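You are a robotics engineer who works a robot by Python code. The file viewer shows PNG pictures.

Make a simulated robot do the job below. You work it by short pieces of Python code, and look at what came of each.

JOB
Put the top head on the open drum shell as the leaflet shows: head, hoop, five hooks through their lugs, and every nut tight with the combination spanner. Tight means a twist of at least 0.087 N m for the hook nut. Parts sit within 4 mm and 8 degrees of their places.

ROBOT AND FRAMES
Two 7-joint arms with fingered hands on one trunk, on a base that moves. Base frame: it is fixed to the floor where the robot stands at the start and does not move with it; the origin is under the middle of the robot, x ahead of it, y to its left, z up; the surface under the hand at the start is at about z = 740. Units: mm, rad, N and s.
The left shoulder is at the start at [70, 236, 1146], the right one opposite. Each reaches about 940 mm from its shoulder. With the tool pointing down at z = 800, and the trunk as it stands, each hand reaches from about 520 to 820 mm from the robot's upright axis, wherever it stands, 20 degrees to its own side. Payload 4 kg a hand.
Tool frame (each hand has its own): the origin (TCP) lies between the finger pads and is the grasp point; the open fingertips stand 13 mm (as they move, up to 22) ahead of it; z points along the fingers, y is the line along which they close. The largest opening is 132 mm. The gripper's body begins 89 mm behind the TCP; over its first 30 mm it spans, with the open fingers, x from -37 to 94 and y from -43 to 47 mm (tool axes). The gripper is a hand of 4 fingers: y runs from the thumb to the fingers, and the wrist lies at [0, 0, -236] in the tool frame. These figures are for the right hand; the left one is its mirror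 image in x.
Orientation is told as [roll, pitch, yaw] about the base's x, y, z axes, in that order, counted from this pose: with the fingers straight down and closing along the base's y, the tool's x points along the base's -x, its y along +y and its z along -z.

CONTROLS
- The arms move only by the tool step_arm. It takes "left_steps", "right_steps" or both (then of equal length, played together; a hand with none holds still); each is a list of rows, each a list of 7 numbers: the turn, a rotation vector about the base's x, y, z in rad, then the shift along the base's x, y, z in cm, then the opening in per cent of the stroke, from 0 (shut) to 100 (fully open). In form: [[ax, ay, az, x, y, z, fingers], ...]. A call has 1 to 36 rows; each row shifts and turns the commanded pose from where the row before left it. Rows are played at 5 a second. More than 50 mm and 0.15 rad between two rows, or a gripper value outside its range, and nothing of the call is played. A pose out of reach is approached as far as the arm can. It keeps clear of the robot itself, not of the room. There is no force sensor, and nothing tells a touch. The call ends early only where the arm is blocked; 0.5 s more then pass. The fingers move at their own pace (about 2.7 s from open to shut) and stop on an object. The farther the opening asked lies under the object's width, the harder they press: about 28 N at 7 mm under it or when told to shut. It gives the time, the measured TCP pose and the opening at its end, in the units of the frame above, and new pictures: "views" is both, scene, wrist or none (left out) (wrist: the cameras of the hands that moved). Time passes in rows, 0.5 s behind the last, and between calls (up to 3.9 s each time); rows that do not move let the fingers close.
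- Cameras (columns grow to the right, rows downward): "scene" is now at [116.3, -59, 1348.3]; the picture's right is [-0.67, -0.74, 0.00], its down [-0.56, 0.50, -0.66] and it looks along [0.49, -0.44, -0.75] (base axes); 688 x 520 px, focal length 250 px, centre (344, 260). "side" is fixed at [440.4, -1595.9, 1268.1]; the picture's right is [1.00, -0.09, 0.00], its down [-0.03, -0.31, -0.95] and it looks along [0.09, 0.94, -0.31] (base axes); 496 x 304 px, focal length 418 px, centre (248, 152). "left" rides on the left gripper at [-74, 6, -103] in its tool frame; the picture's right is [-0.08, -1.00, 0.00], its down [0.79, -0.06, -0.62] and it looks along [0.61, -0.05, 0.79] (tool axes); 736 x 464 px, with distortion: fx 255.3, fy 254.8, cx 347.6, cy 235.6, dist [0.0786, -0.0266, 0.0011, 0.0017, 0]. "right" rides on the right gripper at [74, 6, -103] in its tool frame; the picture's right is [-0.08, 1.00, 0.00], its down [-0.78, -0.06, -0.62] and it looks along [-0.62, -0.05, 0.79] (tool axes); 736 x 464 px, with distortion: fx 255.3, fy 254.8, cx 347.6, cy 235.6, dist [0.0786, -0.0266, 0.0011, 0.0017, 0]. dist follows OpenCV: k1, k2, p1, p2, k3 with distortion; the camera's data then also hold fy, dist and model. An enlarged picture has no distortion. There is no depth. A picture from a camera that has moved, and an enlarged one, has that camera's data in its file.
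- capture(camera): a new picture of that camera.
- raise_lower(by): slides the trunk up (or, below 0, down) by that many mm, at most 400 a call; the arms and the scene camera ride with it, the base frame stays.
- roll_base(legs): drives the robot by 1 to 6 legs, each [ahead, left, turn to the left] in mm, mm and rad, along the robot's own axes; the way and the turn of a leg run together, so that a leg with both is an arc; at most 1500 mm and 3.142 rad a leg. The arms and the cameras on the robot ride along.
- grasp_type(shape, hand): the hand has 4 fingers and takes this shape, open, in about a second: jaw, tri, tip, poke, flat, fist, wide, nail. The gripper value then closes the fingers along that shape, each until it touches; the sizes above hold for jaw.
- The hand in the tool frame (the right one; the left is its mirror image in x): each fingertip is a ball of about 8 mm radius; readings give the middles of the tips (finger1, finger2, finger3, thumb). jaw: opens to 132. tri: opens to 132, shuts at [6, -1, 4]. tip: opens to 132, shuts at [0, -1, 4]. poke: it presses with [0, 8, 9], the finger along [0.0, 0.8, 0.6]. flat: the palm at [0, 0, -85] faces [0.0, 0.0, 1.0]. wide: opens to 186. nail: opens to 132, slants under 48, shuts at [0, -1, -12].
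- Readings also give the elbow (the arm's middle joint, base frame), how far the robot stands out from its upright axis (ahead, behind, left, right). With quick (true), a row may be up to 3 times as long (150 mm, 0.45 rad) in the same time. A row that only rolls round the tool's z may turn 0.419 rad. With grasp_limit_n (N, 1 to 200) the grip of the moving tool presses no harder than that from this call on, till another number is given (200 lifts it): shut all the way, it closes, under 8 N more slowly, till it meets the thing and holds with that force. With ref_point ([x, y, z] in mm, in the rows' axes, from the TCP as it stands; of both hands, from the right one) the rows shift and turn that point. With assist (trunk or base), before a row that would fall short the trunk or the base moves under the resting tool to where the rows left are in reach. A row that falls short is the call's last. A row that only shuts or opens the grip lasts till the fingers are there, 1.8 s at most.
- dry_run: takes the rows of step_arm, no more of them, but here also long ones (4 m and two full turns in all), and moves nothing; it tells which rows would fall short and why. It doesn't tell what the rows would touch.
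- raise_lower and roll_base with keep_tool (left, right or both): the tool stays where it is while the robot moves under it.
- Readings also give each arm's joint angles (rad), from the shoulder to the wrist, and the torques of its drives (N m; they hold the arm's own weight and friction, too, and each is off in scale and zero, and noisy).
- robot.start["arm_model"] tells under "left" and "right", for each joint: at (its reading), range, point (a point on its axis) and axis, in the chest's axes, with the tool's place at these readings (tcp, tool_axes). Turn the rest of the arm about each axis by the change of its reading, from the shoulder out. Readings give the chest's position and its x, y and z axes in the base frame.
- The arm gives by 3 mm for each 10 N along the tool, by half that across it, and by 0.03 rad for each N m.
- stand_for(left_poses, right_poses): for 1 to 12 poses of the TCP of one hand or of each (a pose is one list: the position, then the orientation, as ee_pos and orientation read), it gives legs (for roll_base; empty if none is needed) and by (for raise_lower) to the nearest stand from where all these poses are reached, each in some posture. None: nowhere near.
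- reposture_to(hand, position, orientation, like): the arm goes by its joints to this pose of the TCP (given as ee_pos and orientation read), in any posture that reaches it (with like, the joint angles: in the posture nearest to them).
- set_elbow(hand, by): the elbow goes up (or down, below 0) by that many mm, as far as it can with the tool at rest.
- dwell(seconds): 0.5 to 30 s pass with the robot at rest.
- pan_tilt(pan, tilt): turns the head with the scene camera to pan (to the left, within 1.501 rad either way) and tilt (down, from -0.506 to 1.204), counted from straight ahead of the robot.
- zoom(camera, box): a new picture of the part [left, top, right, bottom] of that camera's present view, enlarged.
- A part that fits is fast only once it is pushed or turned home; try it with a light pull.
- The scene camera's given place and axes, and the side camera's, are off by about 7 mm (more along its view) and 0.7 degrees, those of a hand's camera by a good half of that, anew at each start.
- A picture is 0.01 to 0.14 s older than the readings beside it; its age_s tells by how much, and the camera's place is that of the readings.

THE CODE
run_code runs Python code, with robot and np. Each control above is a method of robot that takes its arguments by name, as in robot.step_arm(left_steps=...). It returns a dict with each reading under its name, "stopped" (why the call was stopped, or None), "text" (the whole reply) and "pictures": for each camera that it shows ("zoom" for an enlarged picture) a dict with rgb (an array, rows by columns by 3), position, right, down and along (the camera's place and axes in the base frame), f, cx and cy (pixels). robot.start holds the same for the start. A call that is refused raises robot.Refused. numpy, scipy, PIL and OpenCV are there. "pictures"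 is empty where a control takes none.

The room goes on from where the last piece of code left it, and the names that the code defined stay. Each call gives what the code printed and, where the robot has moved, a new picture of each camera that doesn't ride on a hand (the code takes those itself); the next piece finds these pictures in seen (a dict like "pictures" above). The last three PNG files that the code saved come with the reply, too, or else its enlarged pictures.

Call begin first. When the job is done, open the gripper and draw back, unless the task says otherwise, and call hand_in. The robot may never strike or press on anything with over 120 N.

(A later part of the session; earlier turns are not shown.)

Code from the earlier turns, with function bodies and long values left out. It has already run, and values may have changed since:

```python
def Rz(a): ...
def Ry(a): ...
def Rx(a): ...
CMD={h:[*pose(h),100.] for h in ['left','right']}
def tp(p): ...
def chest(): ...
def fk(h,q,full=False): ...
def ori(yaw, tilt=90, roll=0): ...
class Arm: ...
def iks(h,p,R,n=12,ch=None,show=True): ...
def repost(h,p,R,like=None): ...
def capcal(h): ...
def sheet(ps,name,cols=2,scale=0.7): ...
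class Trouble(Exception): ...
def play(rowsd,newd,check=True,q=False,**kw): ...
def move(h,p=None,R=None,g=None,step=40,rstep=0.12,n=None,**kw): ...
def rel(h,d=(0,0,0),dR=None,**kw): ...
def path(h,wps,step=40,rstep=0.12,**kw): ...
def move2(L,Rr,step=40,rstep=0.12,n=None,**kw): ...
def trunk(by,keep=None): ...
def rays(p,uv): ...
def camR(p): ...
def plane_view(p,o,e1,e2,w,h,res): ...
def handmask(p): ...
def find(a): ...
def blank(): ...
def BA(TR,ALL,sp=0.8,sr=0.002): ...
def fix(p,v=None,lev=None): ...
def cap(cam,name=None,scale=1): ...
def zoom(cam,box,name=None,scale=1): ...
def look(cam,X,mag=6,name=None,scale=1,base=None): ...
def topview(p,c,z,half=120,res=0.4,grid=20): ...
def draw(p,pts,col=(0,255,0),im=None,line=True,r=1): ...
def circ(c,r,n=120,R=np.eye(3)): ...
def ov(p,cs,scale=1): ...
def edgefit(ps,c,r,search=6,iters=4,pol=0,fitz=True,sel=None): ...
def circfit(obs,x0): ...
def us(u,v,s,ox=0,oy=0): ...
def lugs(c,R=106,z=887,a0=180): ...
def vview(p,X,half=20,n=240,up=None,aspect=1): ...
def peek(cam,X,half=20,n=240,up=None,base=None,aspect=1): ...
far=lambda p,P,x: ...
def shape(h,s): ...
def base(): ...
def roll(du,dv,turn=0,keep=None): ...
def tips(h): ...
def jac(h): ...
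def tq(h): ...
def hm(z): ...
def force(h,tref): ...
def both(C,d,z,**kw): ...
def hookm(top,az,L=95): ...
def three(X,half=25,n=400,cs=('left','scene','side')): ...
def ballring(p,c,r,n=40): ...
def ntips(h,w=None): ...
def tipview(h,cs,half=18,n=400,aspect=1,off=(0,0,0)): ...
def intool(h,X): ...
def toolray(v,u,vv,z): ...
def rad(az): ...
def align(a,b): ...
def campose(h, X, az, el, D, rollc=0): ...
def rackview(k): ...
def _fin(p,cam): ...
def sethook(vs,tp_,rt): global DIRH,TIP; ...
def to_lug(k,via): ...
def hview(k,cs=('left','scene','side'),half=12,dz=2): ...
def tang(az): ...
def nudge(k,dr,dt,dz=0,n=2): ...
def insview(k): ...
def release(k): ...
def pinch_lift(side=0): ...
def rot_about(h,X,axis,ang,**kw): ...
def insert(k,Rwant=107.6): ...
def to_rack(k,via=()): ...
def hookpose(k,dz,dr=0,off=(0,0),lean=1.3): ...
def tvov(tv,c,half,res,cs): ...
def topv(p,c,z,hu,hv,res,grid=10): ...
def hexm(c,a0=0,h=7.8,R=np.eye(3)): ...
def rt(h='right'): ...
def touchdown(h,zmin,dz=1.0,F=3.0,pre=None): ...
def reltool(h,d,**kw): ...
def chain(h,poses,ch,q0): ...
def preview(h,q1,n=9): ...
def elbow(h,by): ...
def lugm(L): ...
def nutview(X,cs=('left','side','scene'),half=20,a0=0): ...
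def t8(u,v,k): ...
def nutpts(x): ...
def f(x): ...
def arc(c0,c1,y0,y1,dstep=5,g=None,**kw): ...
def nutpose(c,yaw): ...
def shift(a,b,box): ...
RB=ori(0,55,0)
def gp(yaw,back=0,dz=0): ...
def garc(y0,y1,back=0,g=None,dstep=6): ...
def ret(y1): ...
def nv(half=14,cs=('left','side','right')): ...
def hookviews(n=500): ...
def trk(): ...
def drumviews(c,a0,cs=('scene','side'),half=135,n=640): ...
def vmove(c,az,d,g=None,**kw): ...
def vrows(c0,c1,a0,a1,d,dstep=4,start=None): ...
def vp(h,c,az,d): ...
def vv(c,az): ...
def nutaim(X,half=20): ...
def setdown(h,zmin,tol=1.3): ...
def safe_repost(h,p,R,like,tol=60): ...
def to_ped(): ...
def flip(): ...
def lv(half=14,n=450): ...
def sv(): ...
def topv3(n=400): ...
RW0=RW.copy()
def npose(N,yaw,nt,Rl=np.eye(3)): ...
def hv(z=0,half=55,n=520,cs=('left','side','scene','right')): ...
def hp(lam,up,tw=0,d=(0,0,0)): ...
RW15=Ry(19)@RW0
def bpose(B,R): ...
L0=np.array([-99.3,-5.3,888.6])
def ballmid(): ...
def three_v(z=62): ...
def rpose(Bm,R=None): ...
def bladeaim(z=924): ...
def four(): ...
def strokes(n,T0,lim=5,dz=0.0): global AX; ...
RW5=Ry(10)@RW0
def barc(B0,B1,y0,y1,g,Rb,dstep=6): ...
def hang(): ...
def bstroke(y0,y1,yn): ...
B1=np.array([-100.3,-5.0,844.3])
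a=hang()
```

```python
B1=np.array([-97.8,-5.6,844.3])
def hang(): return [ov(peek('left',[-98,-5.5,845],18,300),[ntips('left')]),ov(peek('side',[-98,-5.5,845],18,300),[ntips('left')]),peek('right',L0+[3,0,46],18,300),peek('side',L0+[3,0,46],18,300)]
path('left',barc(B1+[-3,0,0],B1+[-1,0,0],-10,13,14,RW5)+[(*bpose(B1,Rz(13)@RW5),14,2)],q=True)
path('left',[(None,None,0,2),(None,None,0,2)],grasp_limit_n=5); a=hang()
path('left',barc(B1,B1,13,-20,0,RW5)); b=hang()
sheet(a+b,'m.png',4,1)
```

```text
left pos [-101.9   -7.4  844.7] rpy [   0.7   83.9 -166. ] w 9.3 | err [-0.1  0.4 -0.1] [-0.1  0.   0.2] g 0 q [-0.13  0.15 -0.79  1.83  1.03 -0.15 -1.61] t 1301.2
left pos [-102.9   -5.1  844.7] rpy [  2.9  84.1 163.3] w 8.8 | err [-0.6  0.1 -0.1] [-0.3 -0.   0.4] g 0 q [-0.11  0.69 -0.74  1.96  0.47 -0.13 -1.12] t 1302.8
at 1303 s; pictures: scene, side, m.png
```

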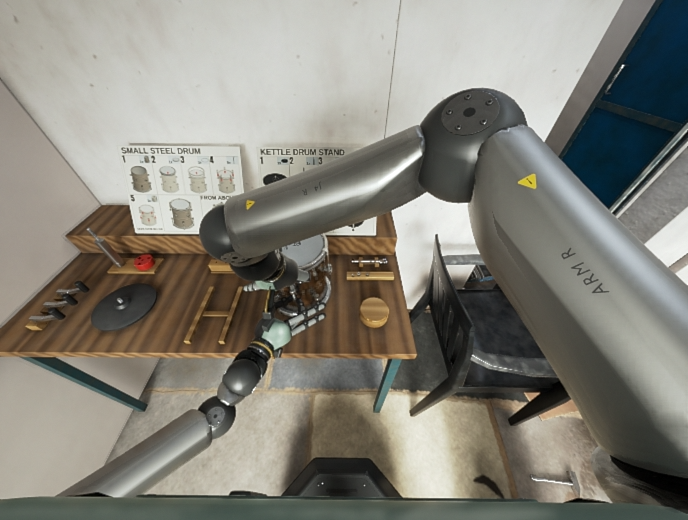

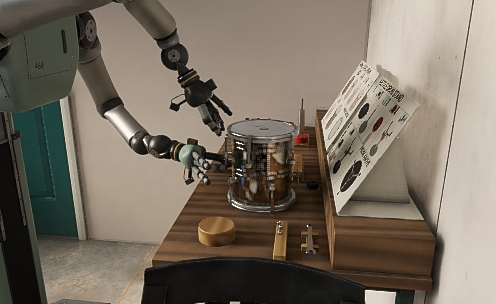

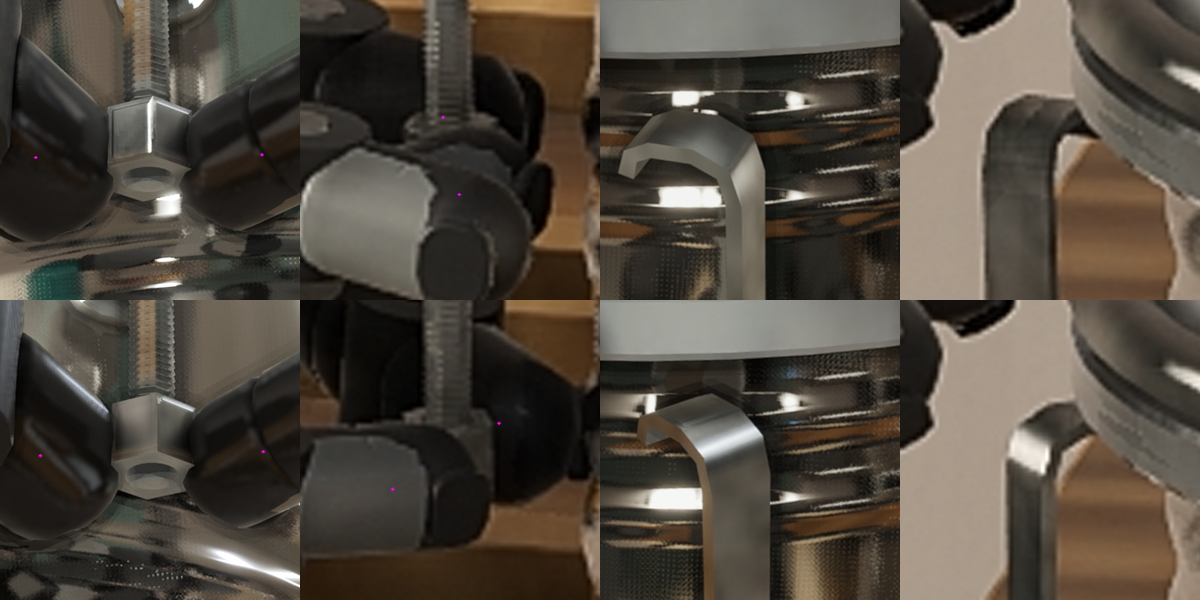

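```python
move('left',g=14,n=2,q=True)
path('left',barc(B1+[-2,0,0],B1+[-2,0,0],-20,16,14,RW5)+[(*bpose(B1,Rz(16)@RW5),14,2)],q=True); a=hang()
path('left',[(None,None,0,2),(None,None,0,2)],grasp_limit_n=5); b=hang()
sheet(a+b,'m.png',4,1)
```

```text
left pos [-103.    -8.5  844.3] rpy [   0.7   83.9 -163.3] w 9.7 | err [-1.3 -0.6 -0.5] [-0.1  0.  -0. ] g 0 q [-0.12  0.1  -0.78  1.8   1.07 -0.13 -1.64] t 1308.4
at 1308 s; pictures: scene, side, m.png
```

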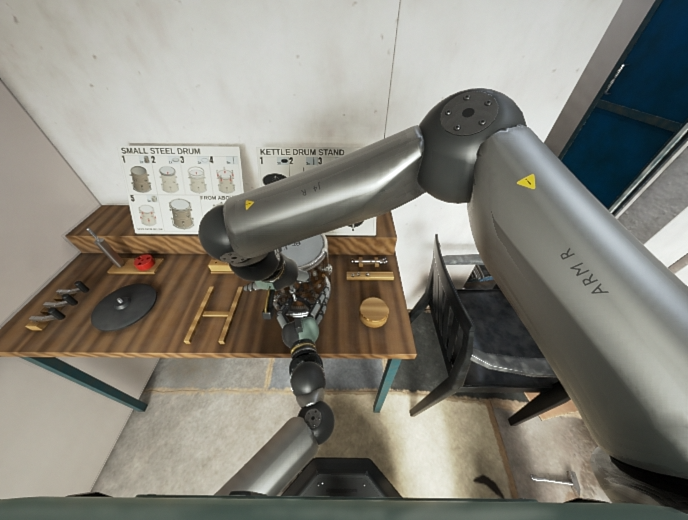

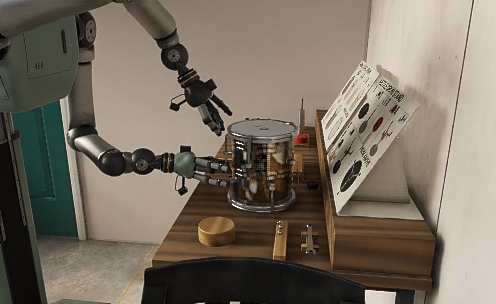

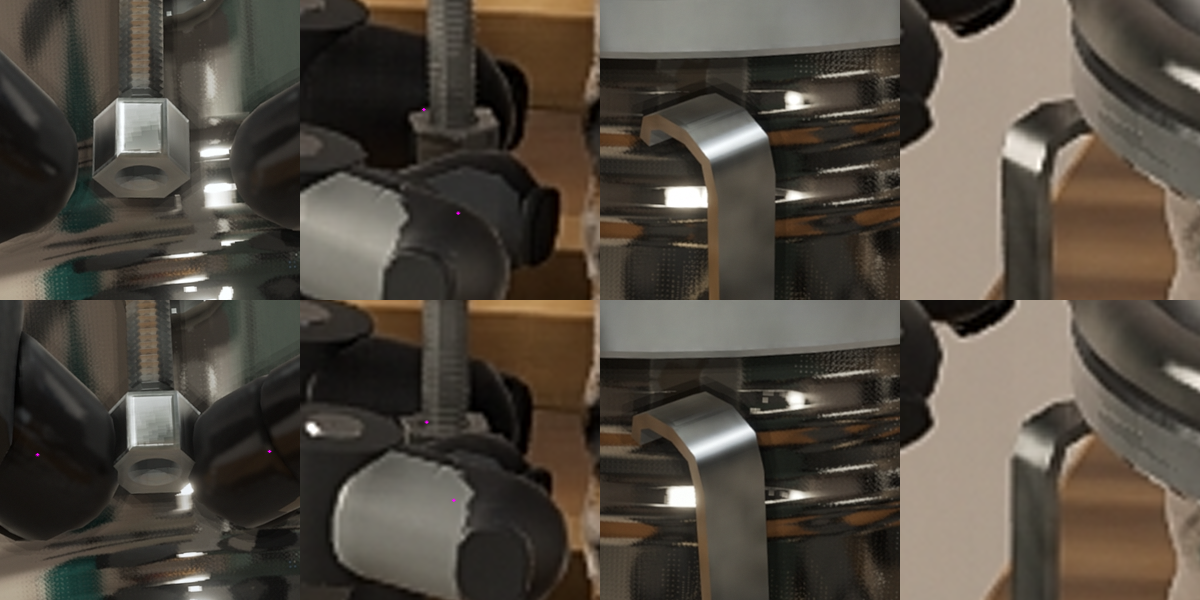

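```python
path('left',barc(B1,B1+[0.5,0,1.0],16,-18,0,RW5)); b=hang()
sheet(b,'m.png',4,1)
RB2=Ry(5)@RB
Bm=np.array([-101.5,-5.5,904.])
path('right',[(*rpose(Bm+[-16,0,18],RB2),22),(*rpose(Bm,RB2),22,5)],step=12)
sheet(bladeaim(904),'m2.png',3,1)
```

```text
left pos [-101.2   -5.3  847.2] rpy [  0.9  83.9 163. ] w 9.5 | err [0.7 0.1 1.4] [-0.1  0.1  0.1] g 0 q [-0.12  0.66 -0.73  1.97  0.49 -0.16 -1.16] t 1310.0
right pos [-105.1   -3.5  906.8] rpy [ -0.1 -30.3   0.1] w 29.8 | err [-1.4  1.  -1. ] [-0.  -0.3  0.1] g 22 q [ 1.87 -0.29 -2.03  1.49 -1.16 -0.2   1.79] t 1312.2
at 1312 s; pictures: scene, side, m.png, m2.png
```

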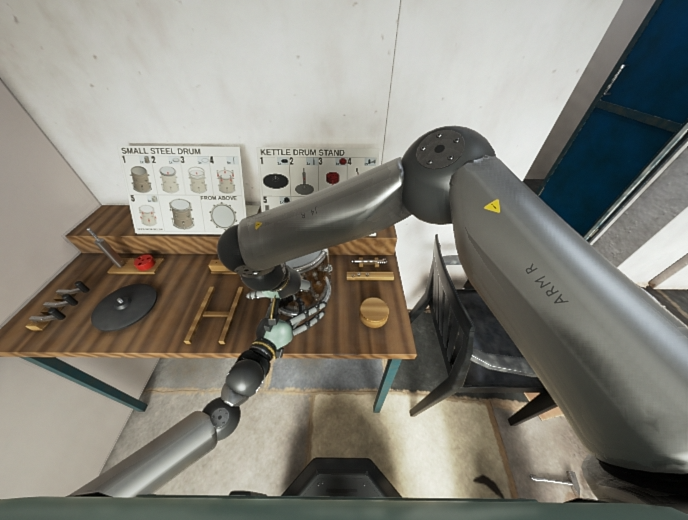

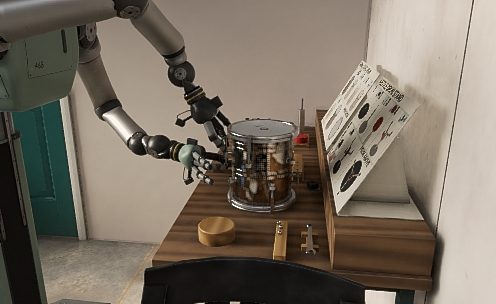

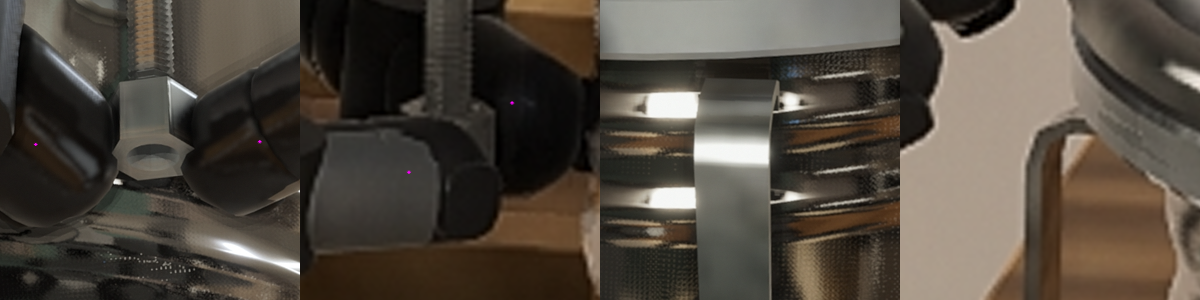

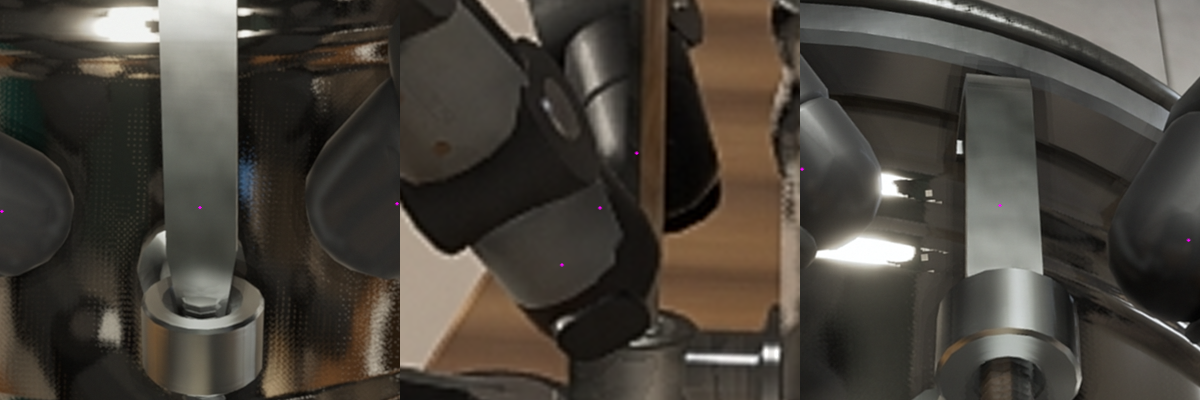

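```python
path('left',barc(B1+[0.5,0,1.0],B1+[0.8,0,1.0],-18,-9,0,RW5),q=True)
rel('right',[2.8,-1.3,1.0],n=2,q=True)
move('right',g=10,n=3,q=True); a=bladeaim(904)
sheet(a,'m2.png',3,1)
```

```text
at 1316 s; pictures: scene, side, m2.png
```

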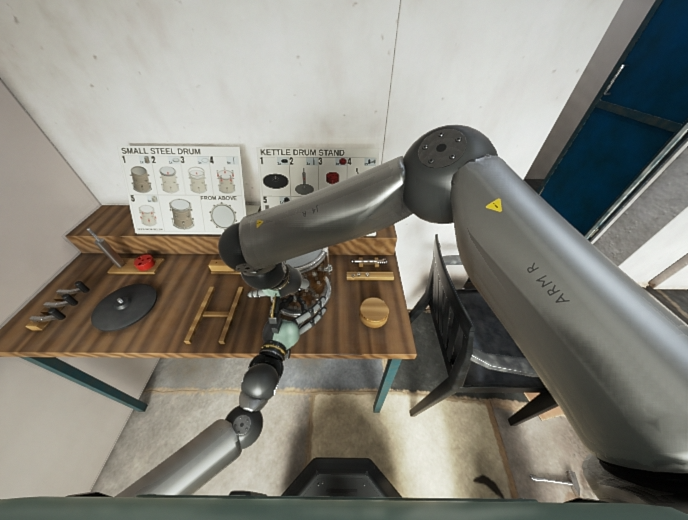

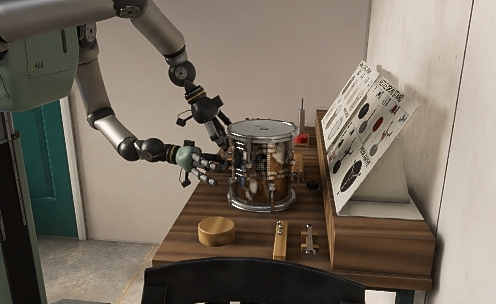

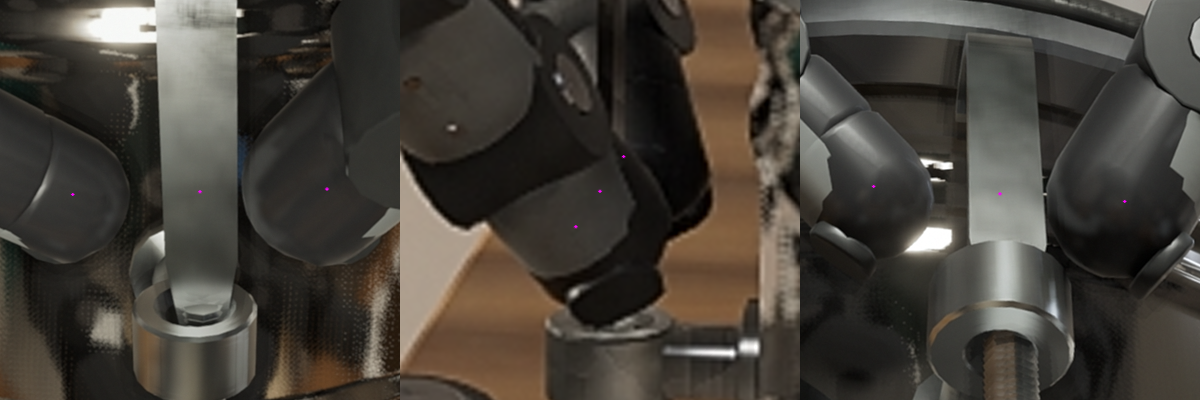

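```python
rel('right',[-0.7,-1.2,0],n=1,q=True)
path('right',[(None,None,0,2),(None,None,0,4)],grasp_limit_n=8)
move('left',g=16,n=3,q=True); reltool('left',[0,0,-16],step=10,q=True)
Pr=np.array([CMD['right'][0][0]+2.2-0.5,CMD['right'][0][1]-1,883.6]); pr0,Rr0=CMD['right'][0].copy(),CMD['right'][1].copy()
def rp(lam,up,d=(0,0,0)):
    Rr=Ry(-lam); return Pr+np.array(d)+Rr@(pr0-Pr+[0,0,up]),Rr@Rr0
path('right',[(*rp(5,1),0,3),(*rp(10,2.5),0,3)])
def three_r(z=62): return [peek('side',L0+[3,0,z],20,400),peek('left',L0+[0,0,25],45,400),peek('side',L0+[3,0,-12],30,400)]
sheet(three_r(),'m.png',3,1)
```

```text
right pos [-103.3   -5.6  909.3] rpy [ -0.1 -30.3   0.1] w 5.4 | err [-1.7  1.4  0.5] [-0.  -0.3  0.1] g 0 q [ 1.87 -0.28 -2.03  1.49 -1.16 -0.19  1.78] t 1319.0
right pos [-107.2   -4.7  910.8] rpy [ -0.3 -39.9   0.3] w 5.5 | err [-0.8  2.3  0.2] [-0.3  0.1  0. ] g 0 q [ 1.88 -0.34 -2.07  1.58 -1.22 -0.37  1.94] t 1322.9
at 1323 s; pictures: scene, side, m.png
```

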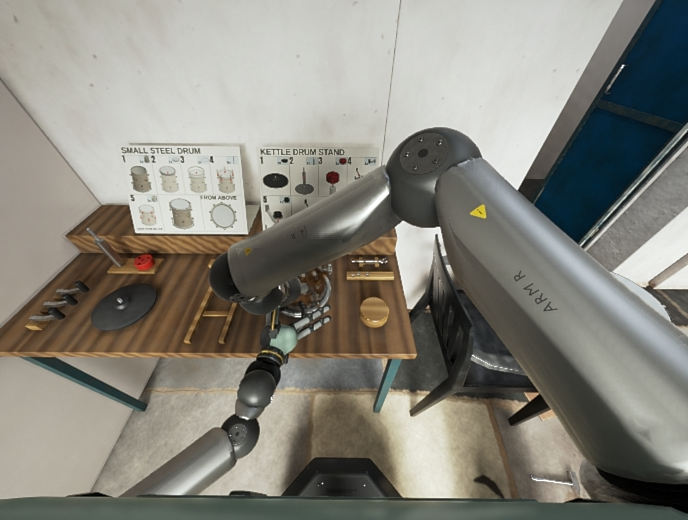

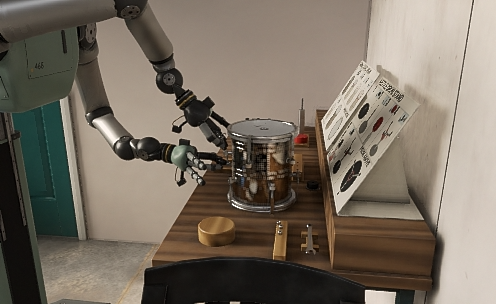

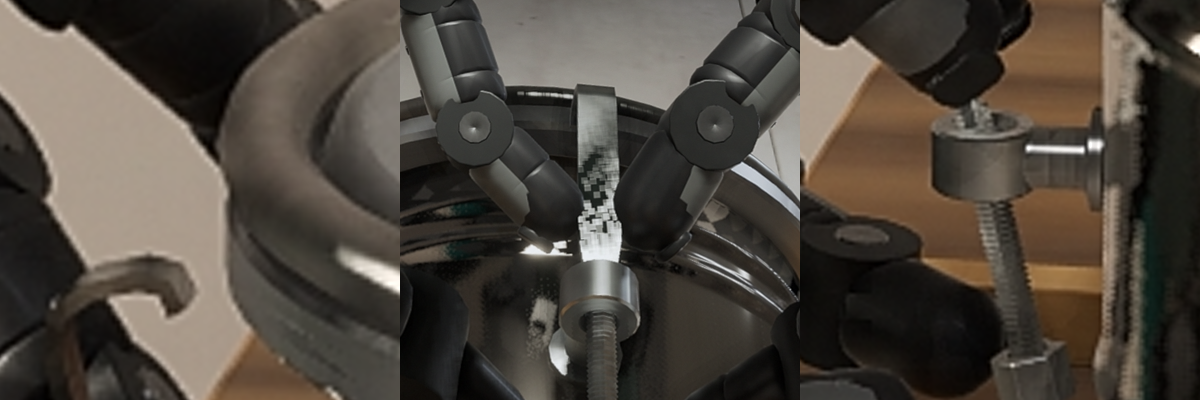

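```python
path('right',[(*rp(10,12),0,3),(*rp(9,24),0,4)])
move('left',[-122,-3,866],Rz(-5)@RW0,g=16,step=8,q=True)
sheet(four(),'m.png',4,0.85)
```

```text
right pos [-109.6   -5.4  931.4] rpy [ -0.3 -39.4   0.3] w 5.5 | err [-0.3  1.6 -0.5] [-0.3 -0.4  0.1] g 0 q [ 1.93 -0.33 -2.03  1.6  -1.23 -0.32  1.94] t 1324.6
at 1326 s; pictures: scene, side, m.png
```

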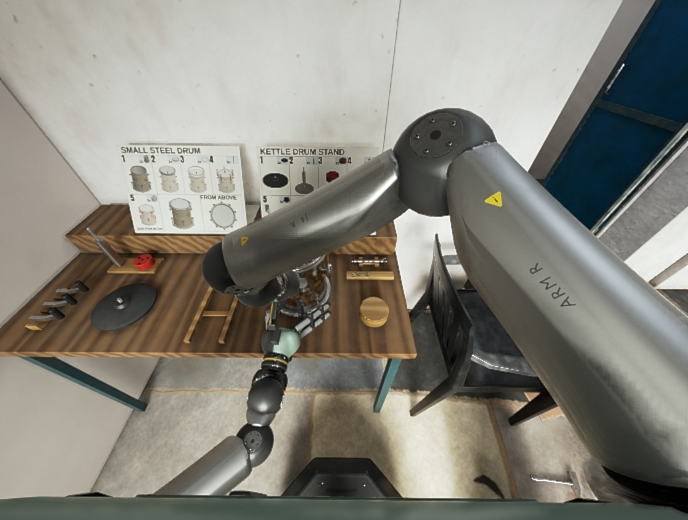

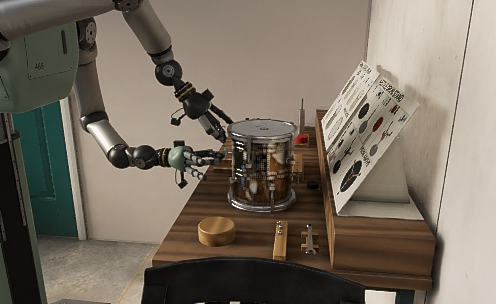

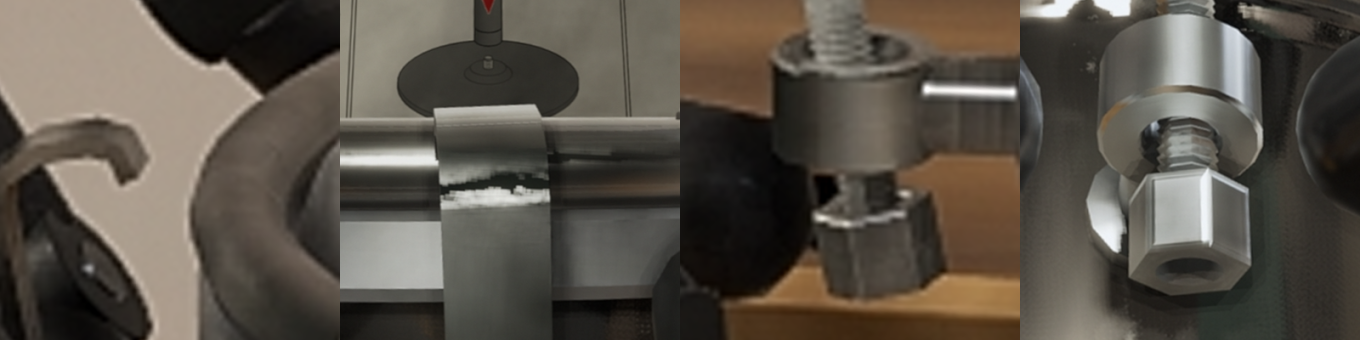

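```python
path('right',[(*rp(6.5,26.5),0,3),(*rp(6,29),0,3)])
sheet(four(),'m.png',4,0.85)
```

```text
right pos [-106.6   -5.9  937.1] rpy [ -0.1 -35.9   0.1] w 5.5 | err [ 0.7  1.1 -0.2] [-0.   0.1  0.1] g 0 q [ 1.93 -0.3  -2.    1.58 -1.22 -0.26  1.88] t 1326.9
at 1327 s; pictures: scene, side, m.png
```

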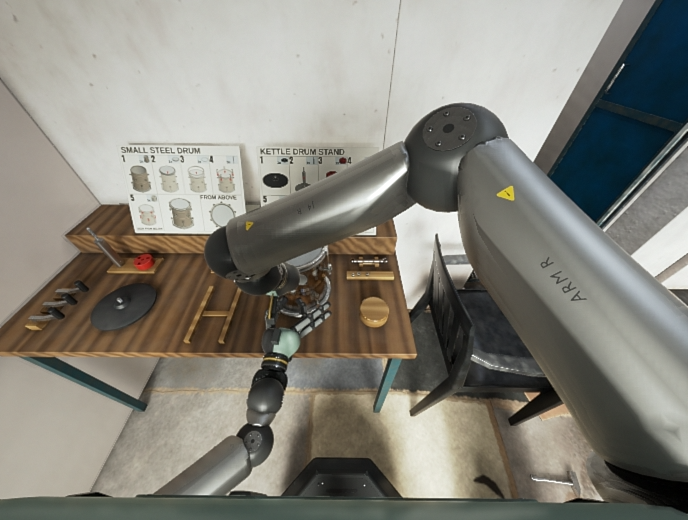

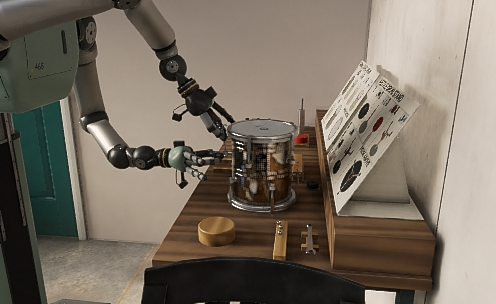

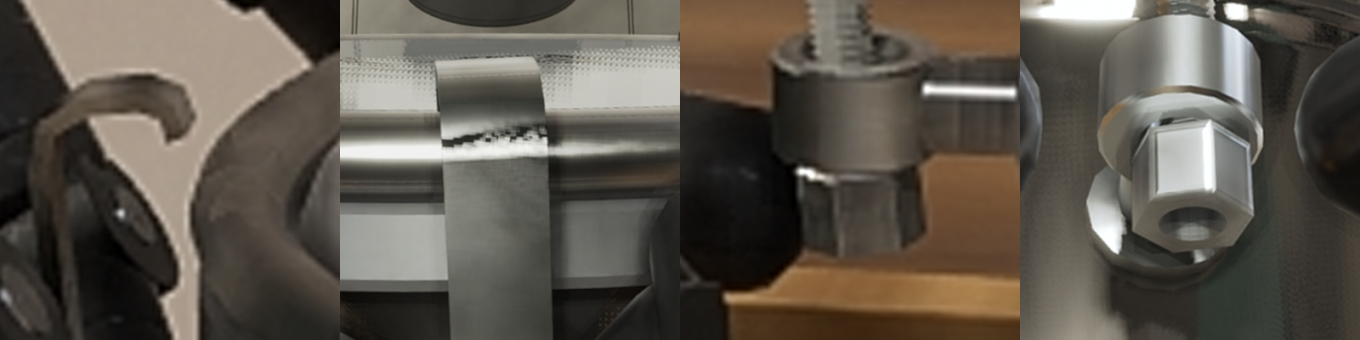

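```python
path('right',[(*rp(3,29.7),0,3),(*rp(0,30.0),0,3)])
sheet(four(),'m.png',4,0.85)
```

```text
right pos [-102.8   -5.9  938.1] rpy [ -0.1 -29.9  -0.1] w 0.0 | err [-1.2  1.1 -0.7] [-0.1  0.1 -0.2] g 0 q [ 1.92 -0.26 -1.98  1.51 -1.2  -0.15  1.78] t 1329.3
at 1329 s; pictures: scene, side, m.png
```

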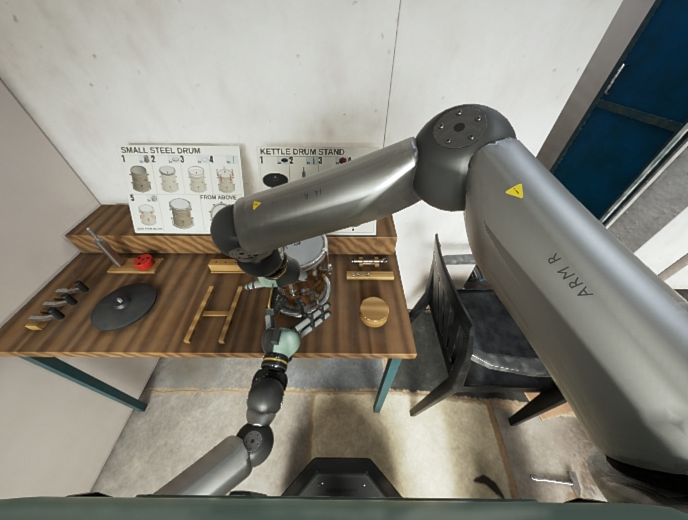

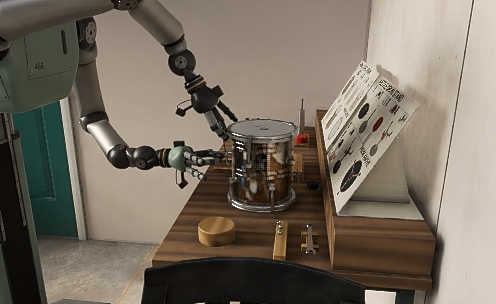

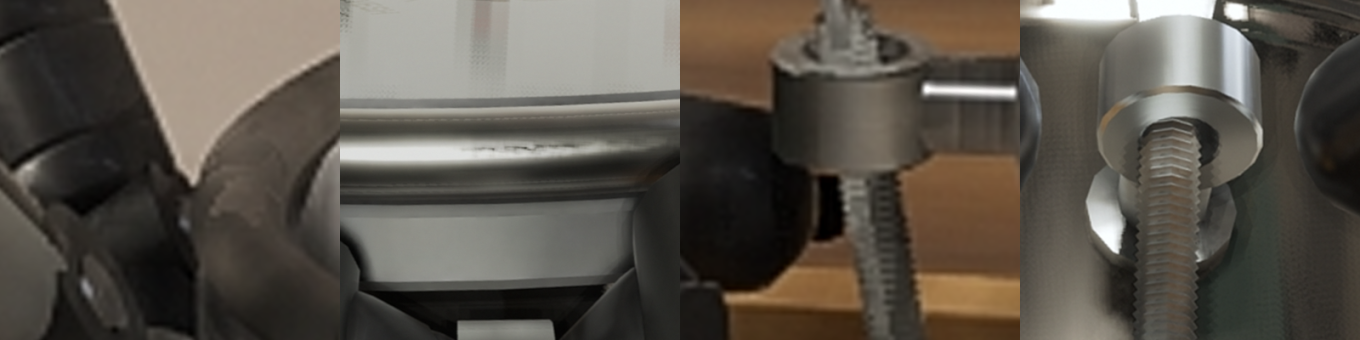

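```python
sheet(hv(5,cs=('left','side','right')),'m.png',3,1)
```

```text
at 1329 s; pictures: m.png
```

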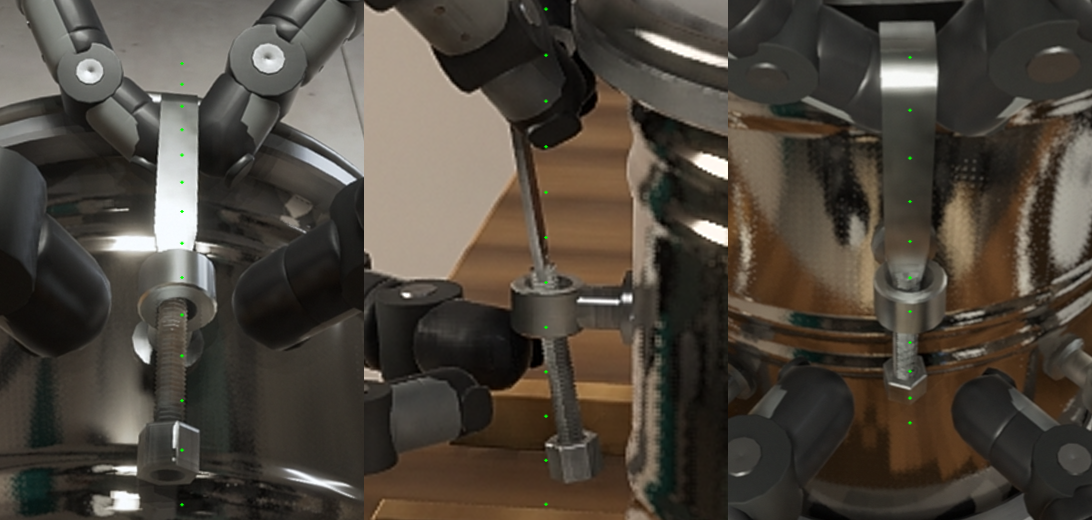

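```python
rel('right',[1.0,0,-8],n=4,q=True); move('right',g=8,n=3,q=True); move('right',g=22,n=4,q=True)
Bm=np.array([-102.5,-6.5,903.])
path('right',[(*rpose(Bm,RB),22,6)])
sheet(bladeaim(904)+hang()[2:],'m.png',5,0.9)
```

```text
right pos [-106.9   -4.1  905.9] rpy [  0.2 -34.8  -0.3] w 28.0 | err [-1.8  1.4 -0.7] [ 0.1  0.2 -0.2] g 22 q [ 1.87 -0.31 -2.05  1.54 -1.18 -0.28  1.87] t 1335.8
at 1336 s; pictures: scene, side, m.png
```

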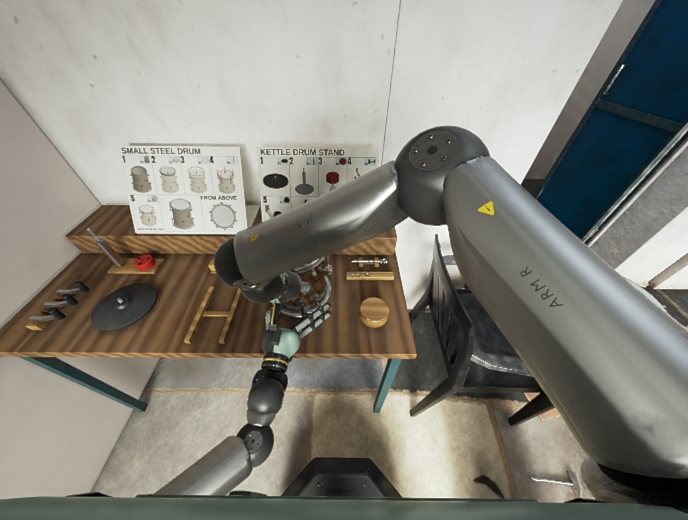

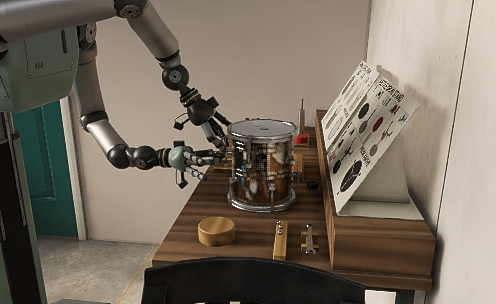

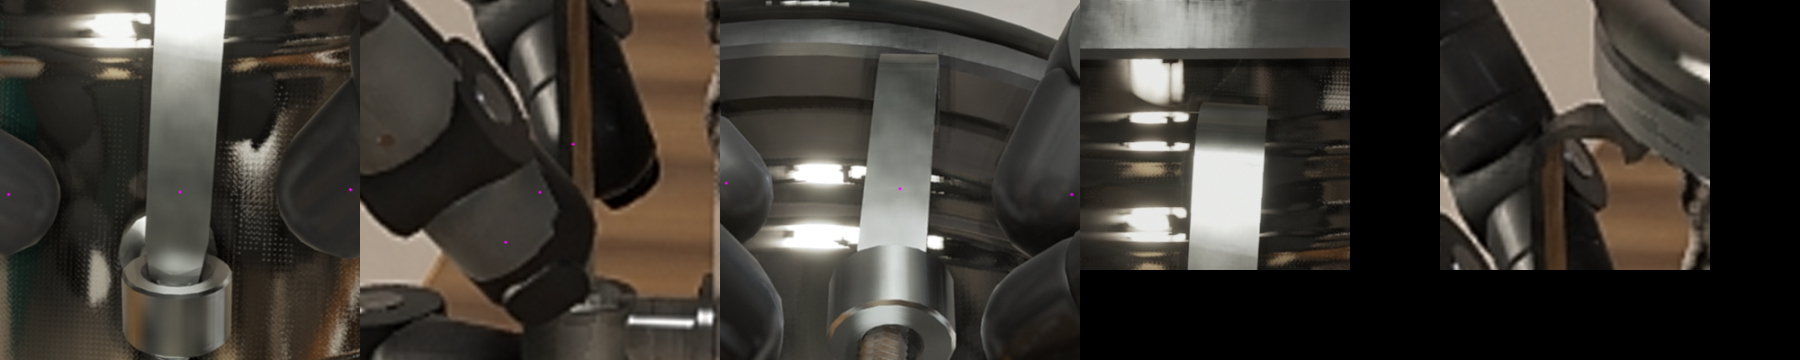

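```python
rel('right',[1.2,-1.8,0.5],n=2,q=True)
move('right',g=10,n=3,q=True); a=bladeaim(904)
sheet(a,'m.png',3,1)
```

```text
at 1338 s; pictures: scene, side, m.png
```

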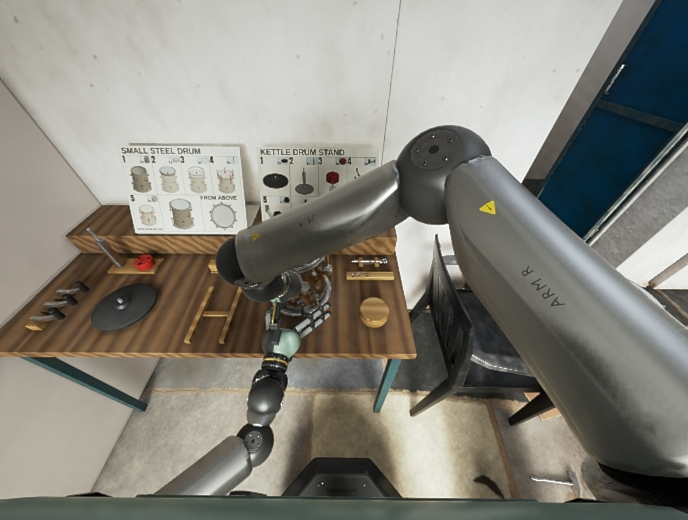

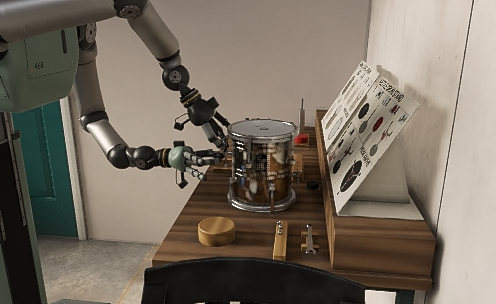

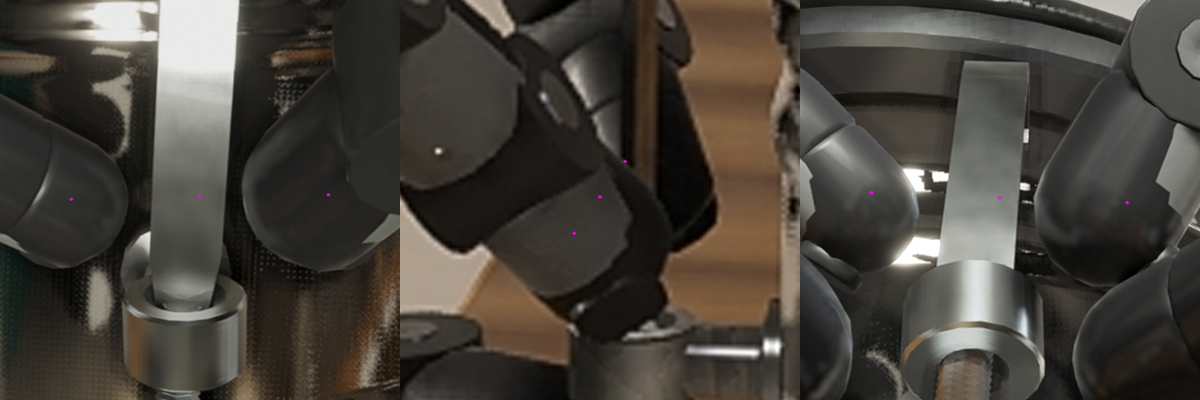

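```python
rel('right',[1.1,0,0.3],n=1,q=True)
path('right',[(None,None,0,2),(None,None,0,4)],grasp_limit_n=10); a=bladeaim(904)
Pr=np.array([CMD['right'][0][0]+2.5+1.0,CMD['right'][0][1]-1+0.8,883.6]); pr0,Rr0=CMD['right'][0].copy(),CMD['right'][1].copy()
Rr0=Rx(-1.5)@Rr0
path('right',[(*rp(4,1),0,3),(*rp(8,2.5),0,3)])
sheet(a+three_r(),'m.png',3,0.9)
```

```text
right pos [-104.2   -5.8  907.1] rpy [  0.2 -34.8  -0.3] w 5.1 | err [-1.5  1.5 -0.3] [ 0.1  0.2 -0.2] g 0 q [ 1.87 -0.31 -2.05  1.54 -1.17 -0.28  1.86] t 1340.9
right pos [-107.7   -5.9  908.4] rpy [ -1.9 -43.1   1.1] w 4.9 | err [-1.3  1.4 -0.8] [ 0.1 -0.1  0. ] g 0 q [ 1.88 -0.39 -2.09  1.57 -1.24 -0.4   1.99] t 1342.5
at 1343 s; pictures: scene, side, m.png
```

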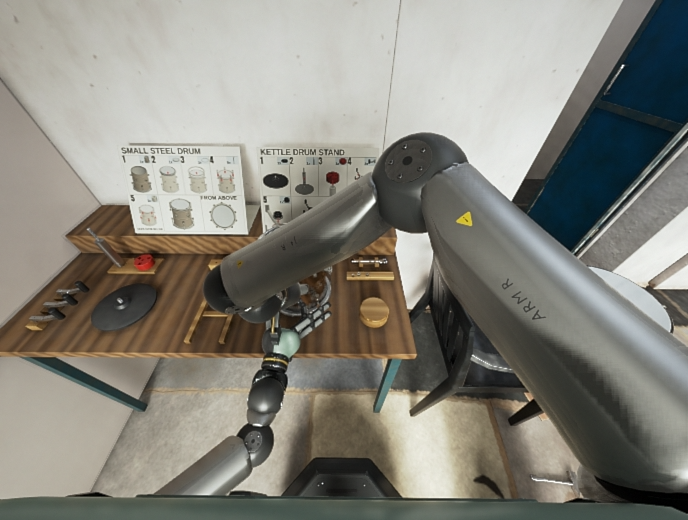

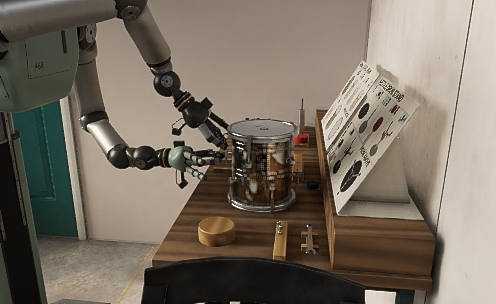

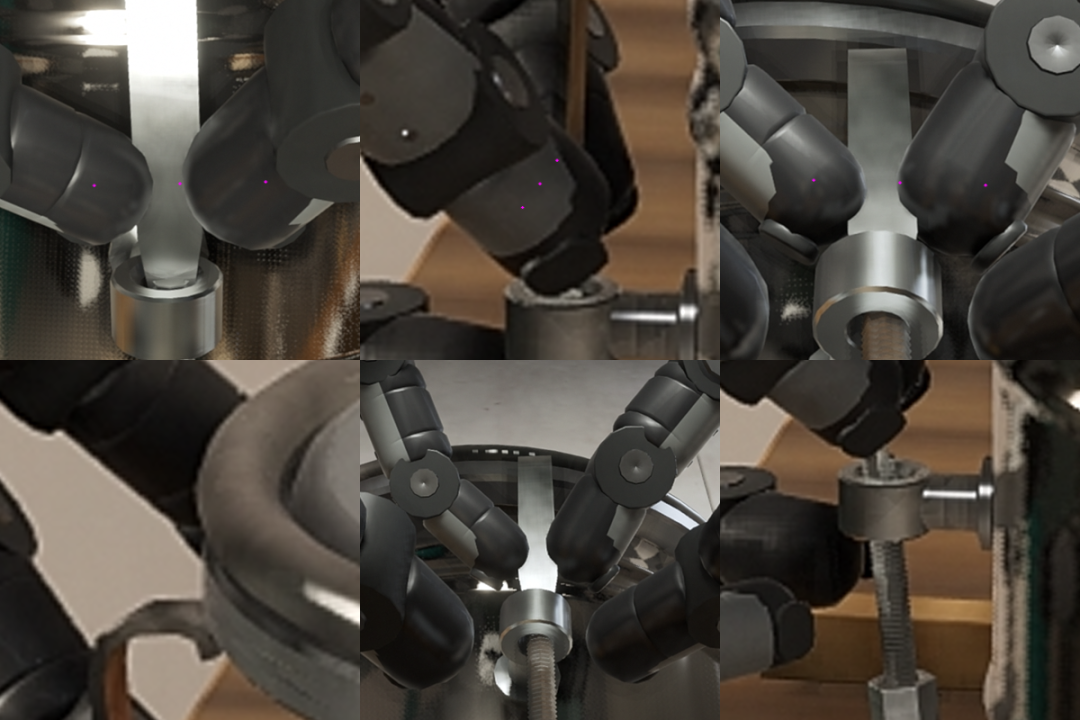

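```python
Rr0=Rx(1.5)@Rr0
path('right',[(*rp(8.5,2.5,(-1.5,0,0)),0,3)])
sheet(three_r(),'m.png',3,0.9)
```

```text
right pos [-108.9   -6.8  910.9] rpy [ -0.1 -43.4  -0.1] w 3.4 | err [-0.8  0.5  1.8] [-0.   0.1 -0.1] g 0 q [ 1.88 -0.37 -2.09  1.6  -1.24 -0.43  2.01] t 1343.6
at 1344 s; pictures: scene, side, m.png
```

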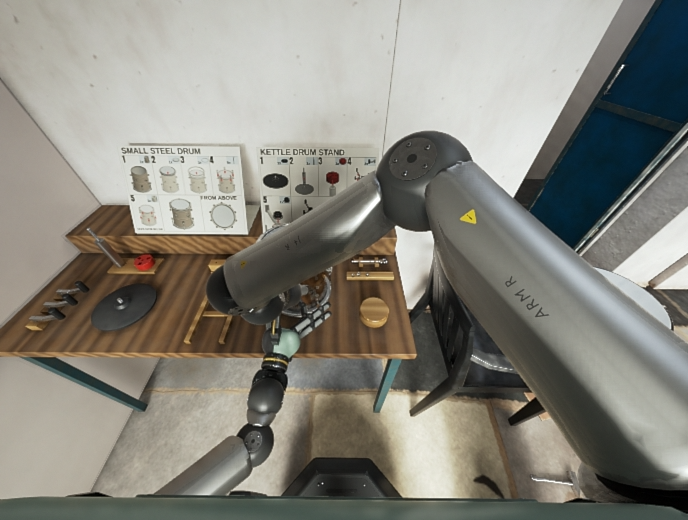

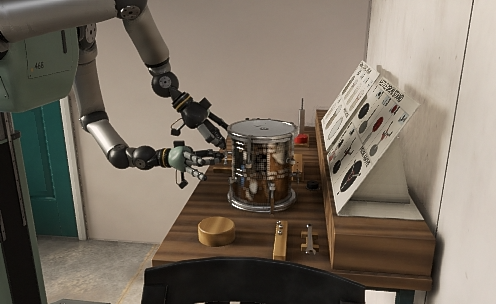

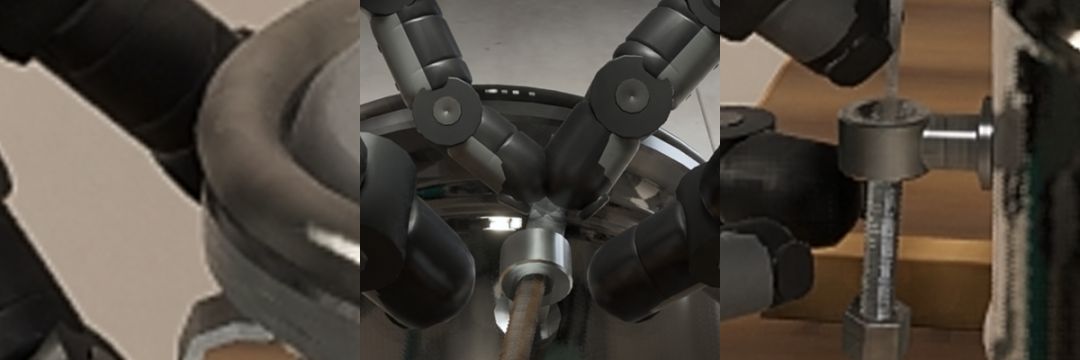

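```python
reltool('right',[0,0,-10],n=3,q=True); move('right',g=22,n=3,q=True)
move('right',*rpose([-128,-5,955],RB),step=12,q=True)
move('left',[-128,-4,850],Rz(5)@RW15,g=15,step=10,rstep=0.08)
A=[peek(k,[-99.5,-5.5,845],12,360) for k in ('left','side','right')]+[peek(k,L0+[3,0,46],16,360) for k in ('left','side','right')]
sheet(A,'m2.png',3,1); sheet(hv(0,cs=('left','side','right')),'m.png',3,0.9)
```

```text
left pos [-129.1   -3.5  851.3] rpy [   0.2   75.1 -174.8] w 20.7 | err [-1.1  0.5  1.3] [-0.1 -0.1 -0. ] g 15 q [-0.2   0.29 -0.76  2.06  0.92 -0.4  -1.65] t 1348.8
at 1349 s; pictures: scene, side, m2.png, m.png
```

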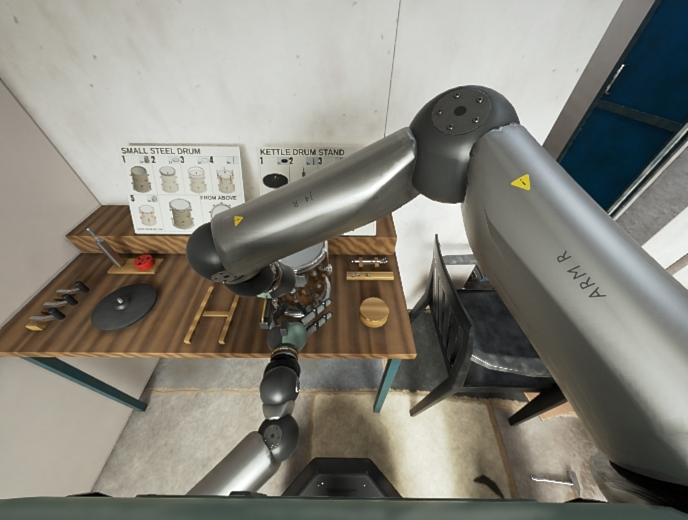

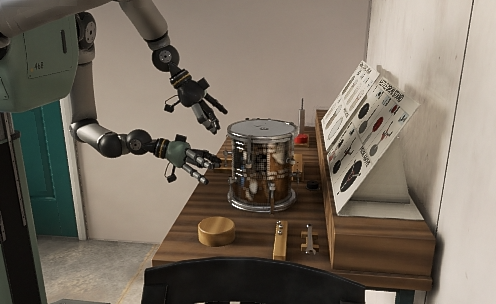

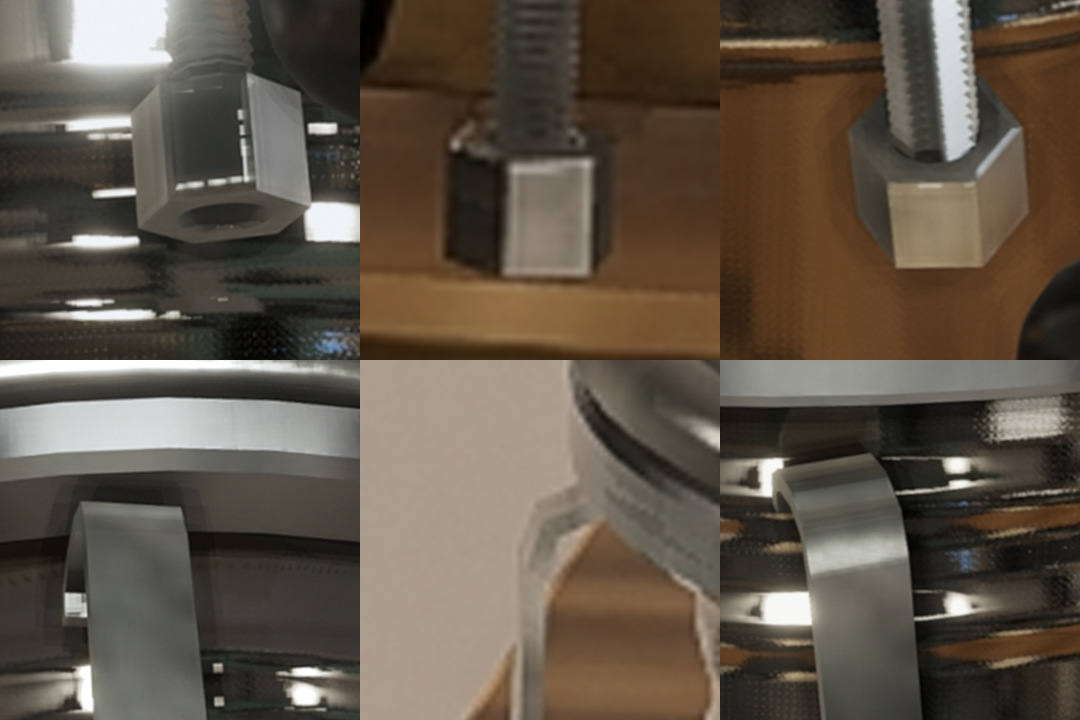

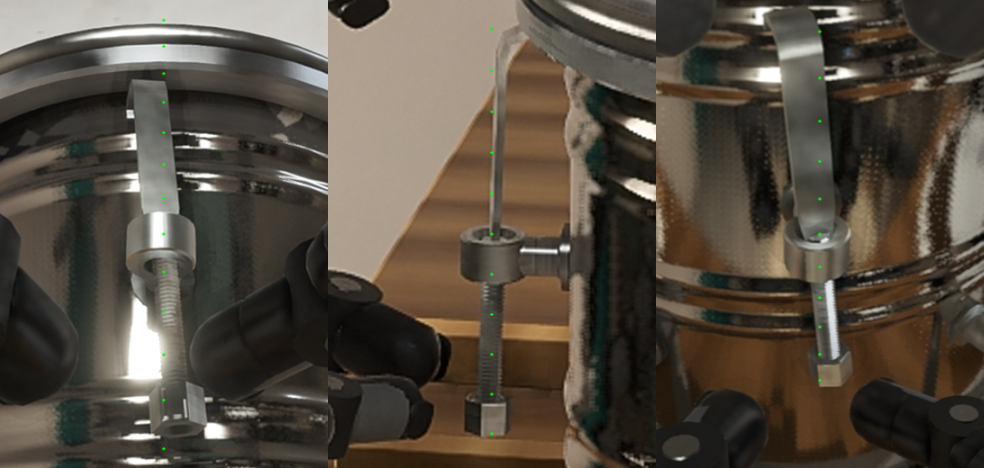

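```python
N=np.array([-100.7,-8.0,845.3]); Rg=Rz(15)@RW15; B=N+[0.0,0,-3.3]
path('left',[(*bpose(B+[-14,-3,2],Rg),15),(*bpose(B,Rg),15,4)],step=10)
def aimn(N,half=22):
    T=ntips('left'); return [ov(v,[T,[T.mean(0)]]) for v in [peek(k,N,half,420) for k in ('left','side','right')]]
sheet(aimn(N),'m.png',3,1)
```

```text
left pos [-104.8  -11.   843.1] rpy [  -1.1   75.1 -166. ] w 20.9 | err [-0.3 -0.7 -0. ] [ 0.3 -0.   0.1] g 15 q [-0.13  0.08 -0.75  1.9   1.07 -0.32 -1.76] t 1350.3
at 1350 s; pictures: scene, side, m.png
```

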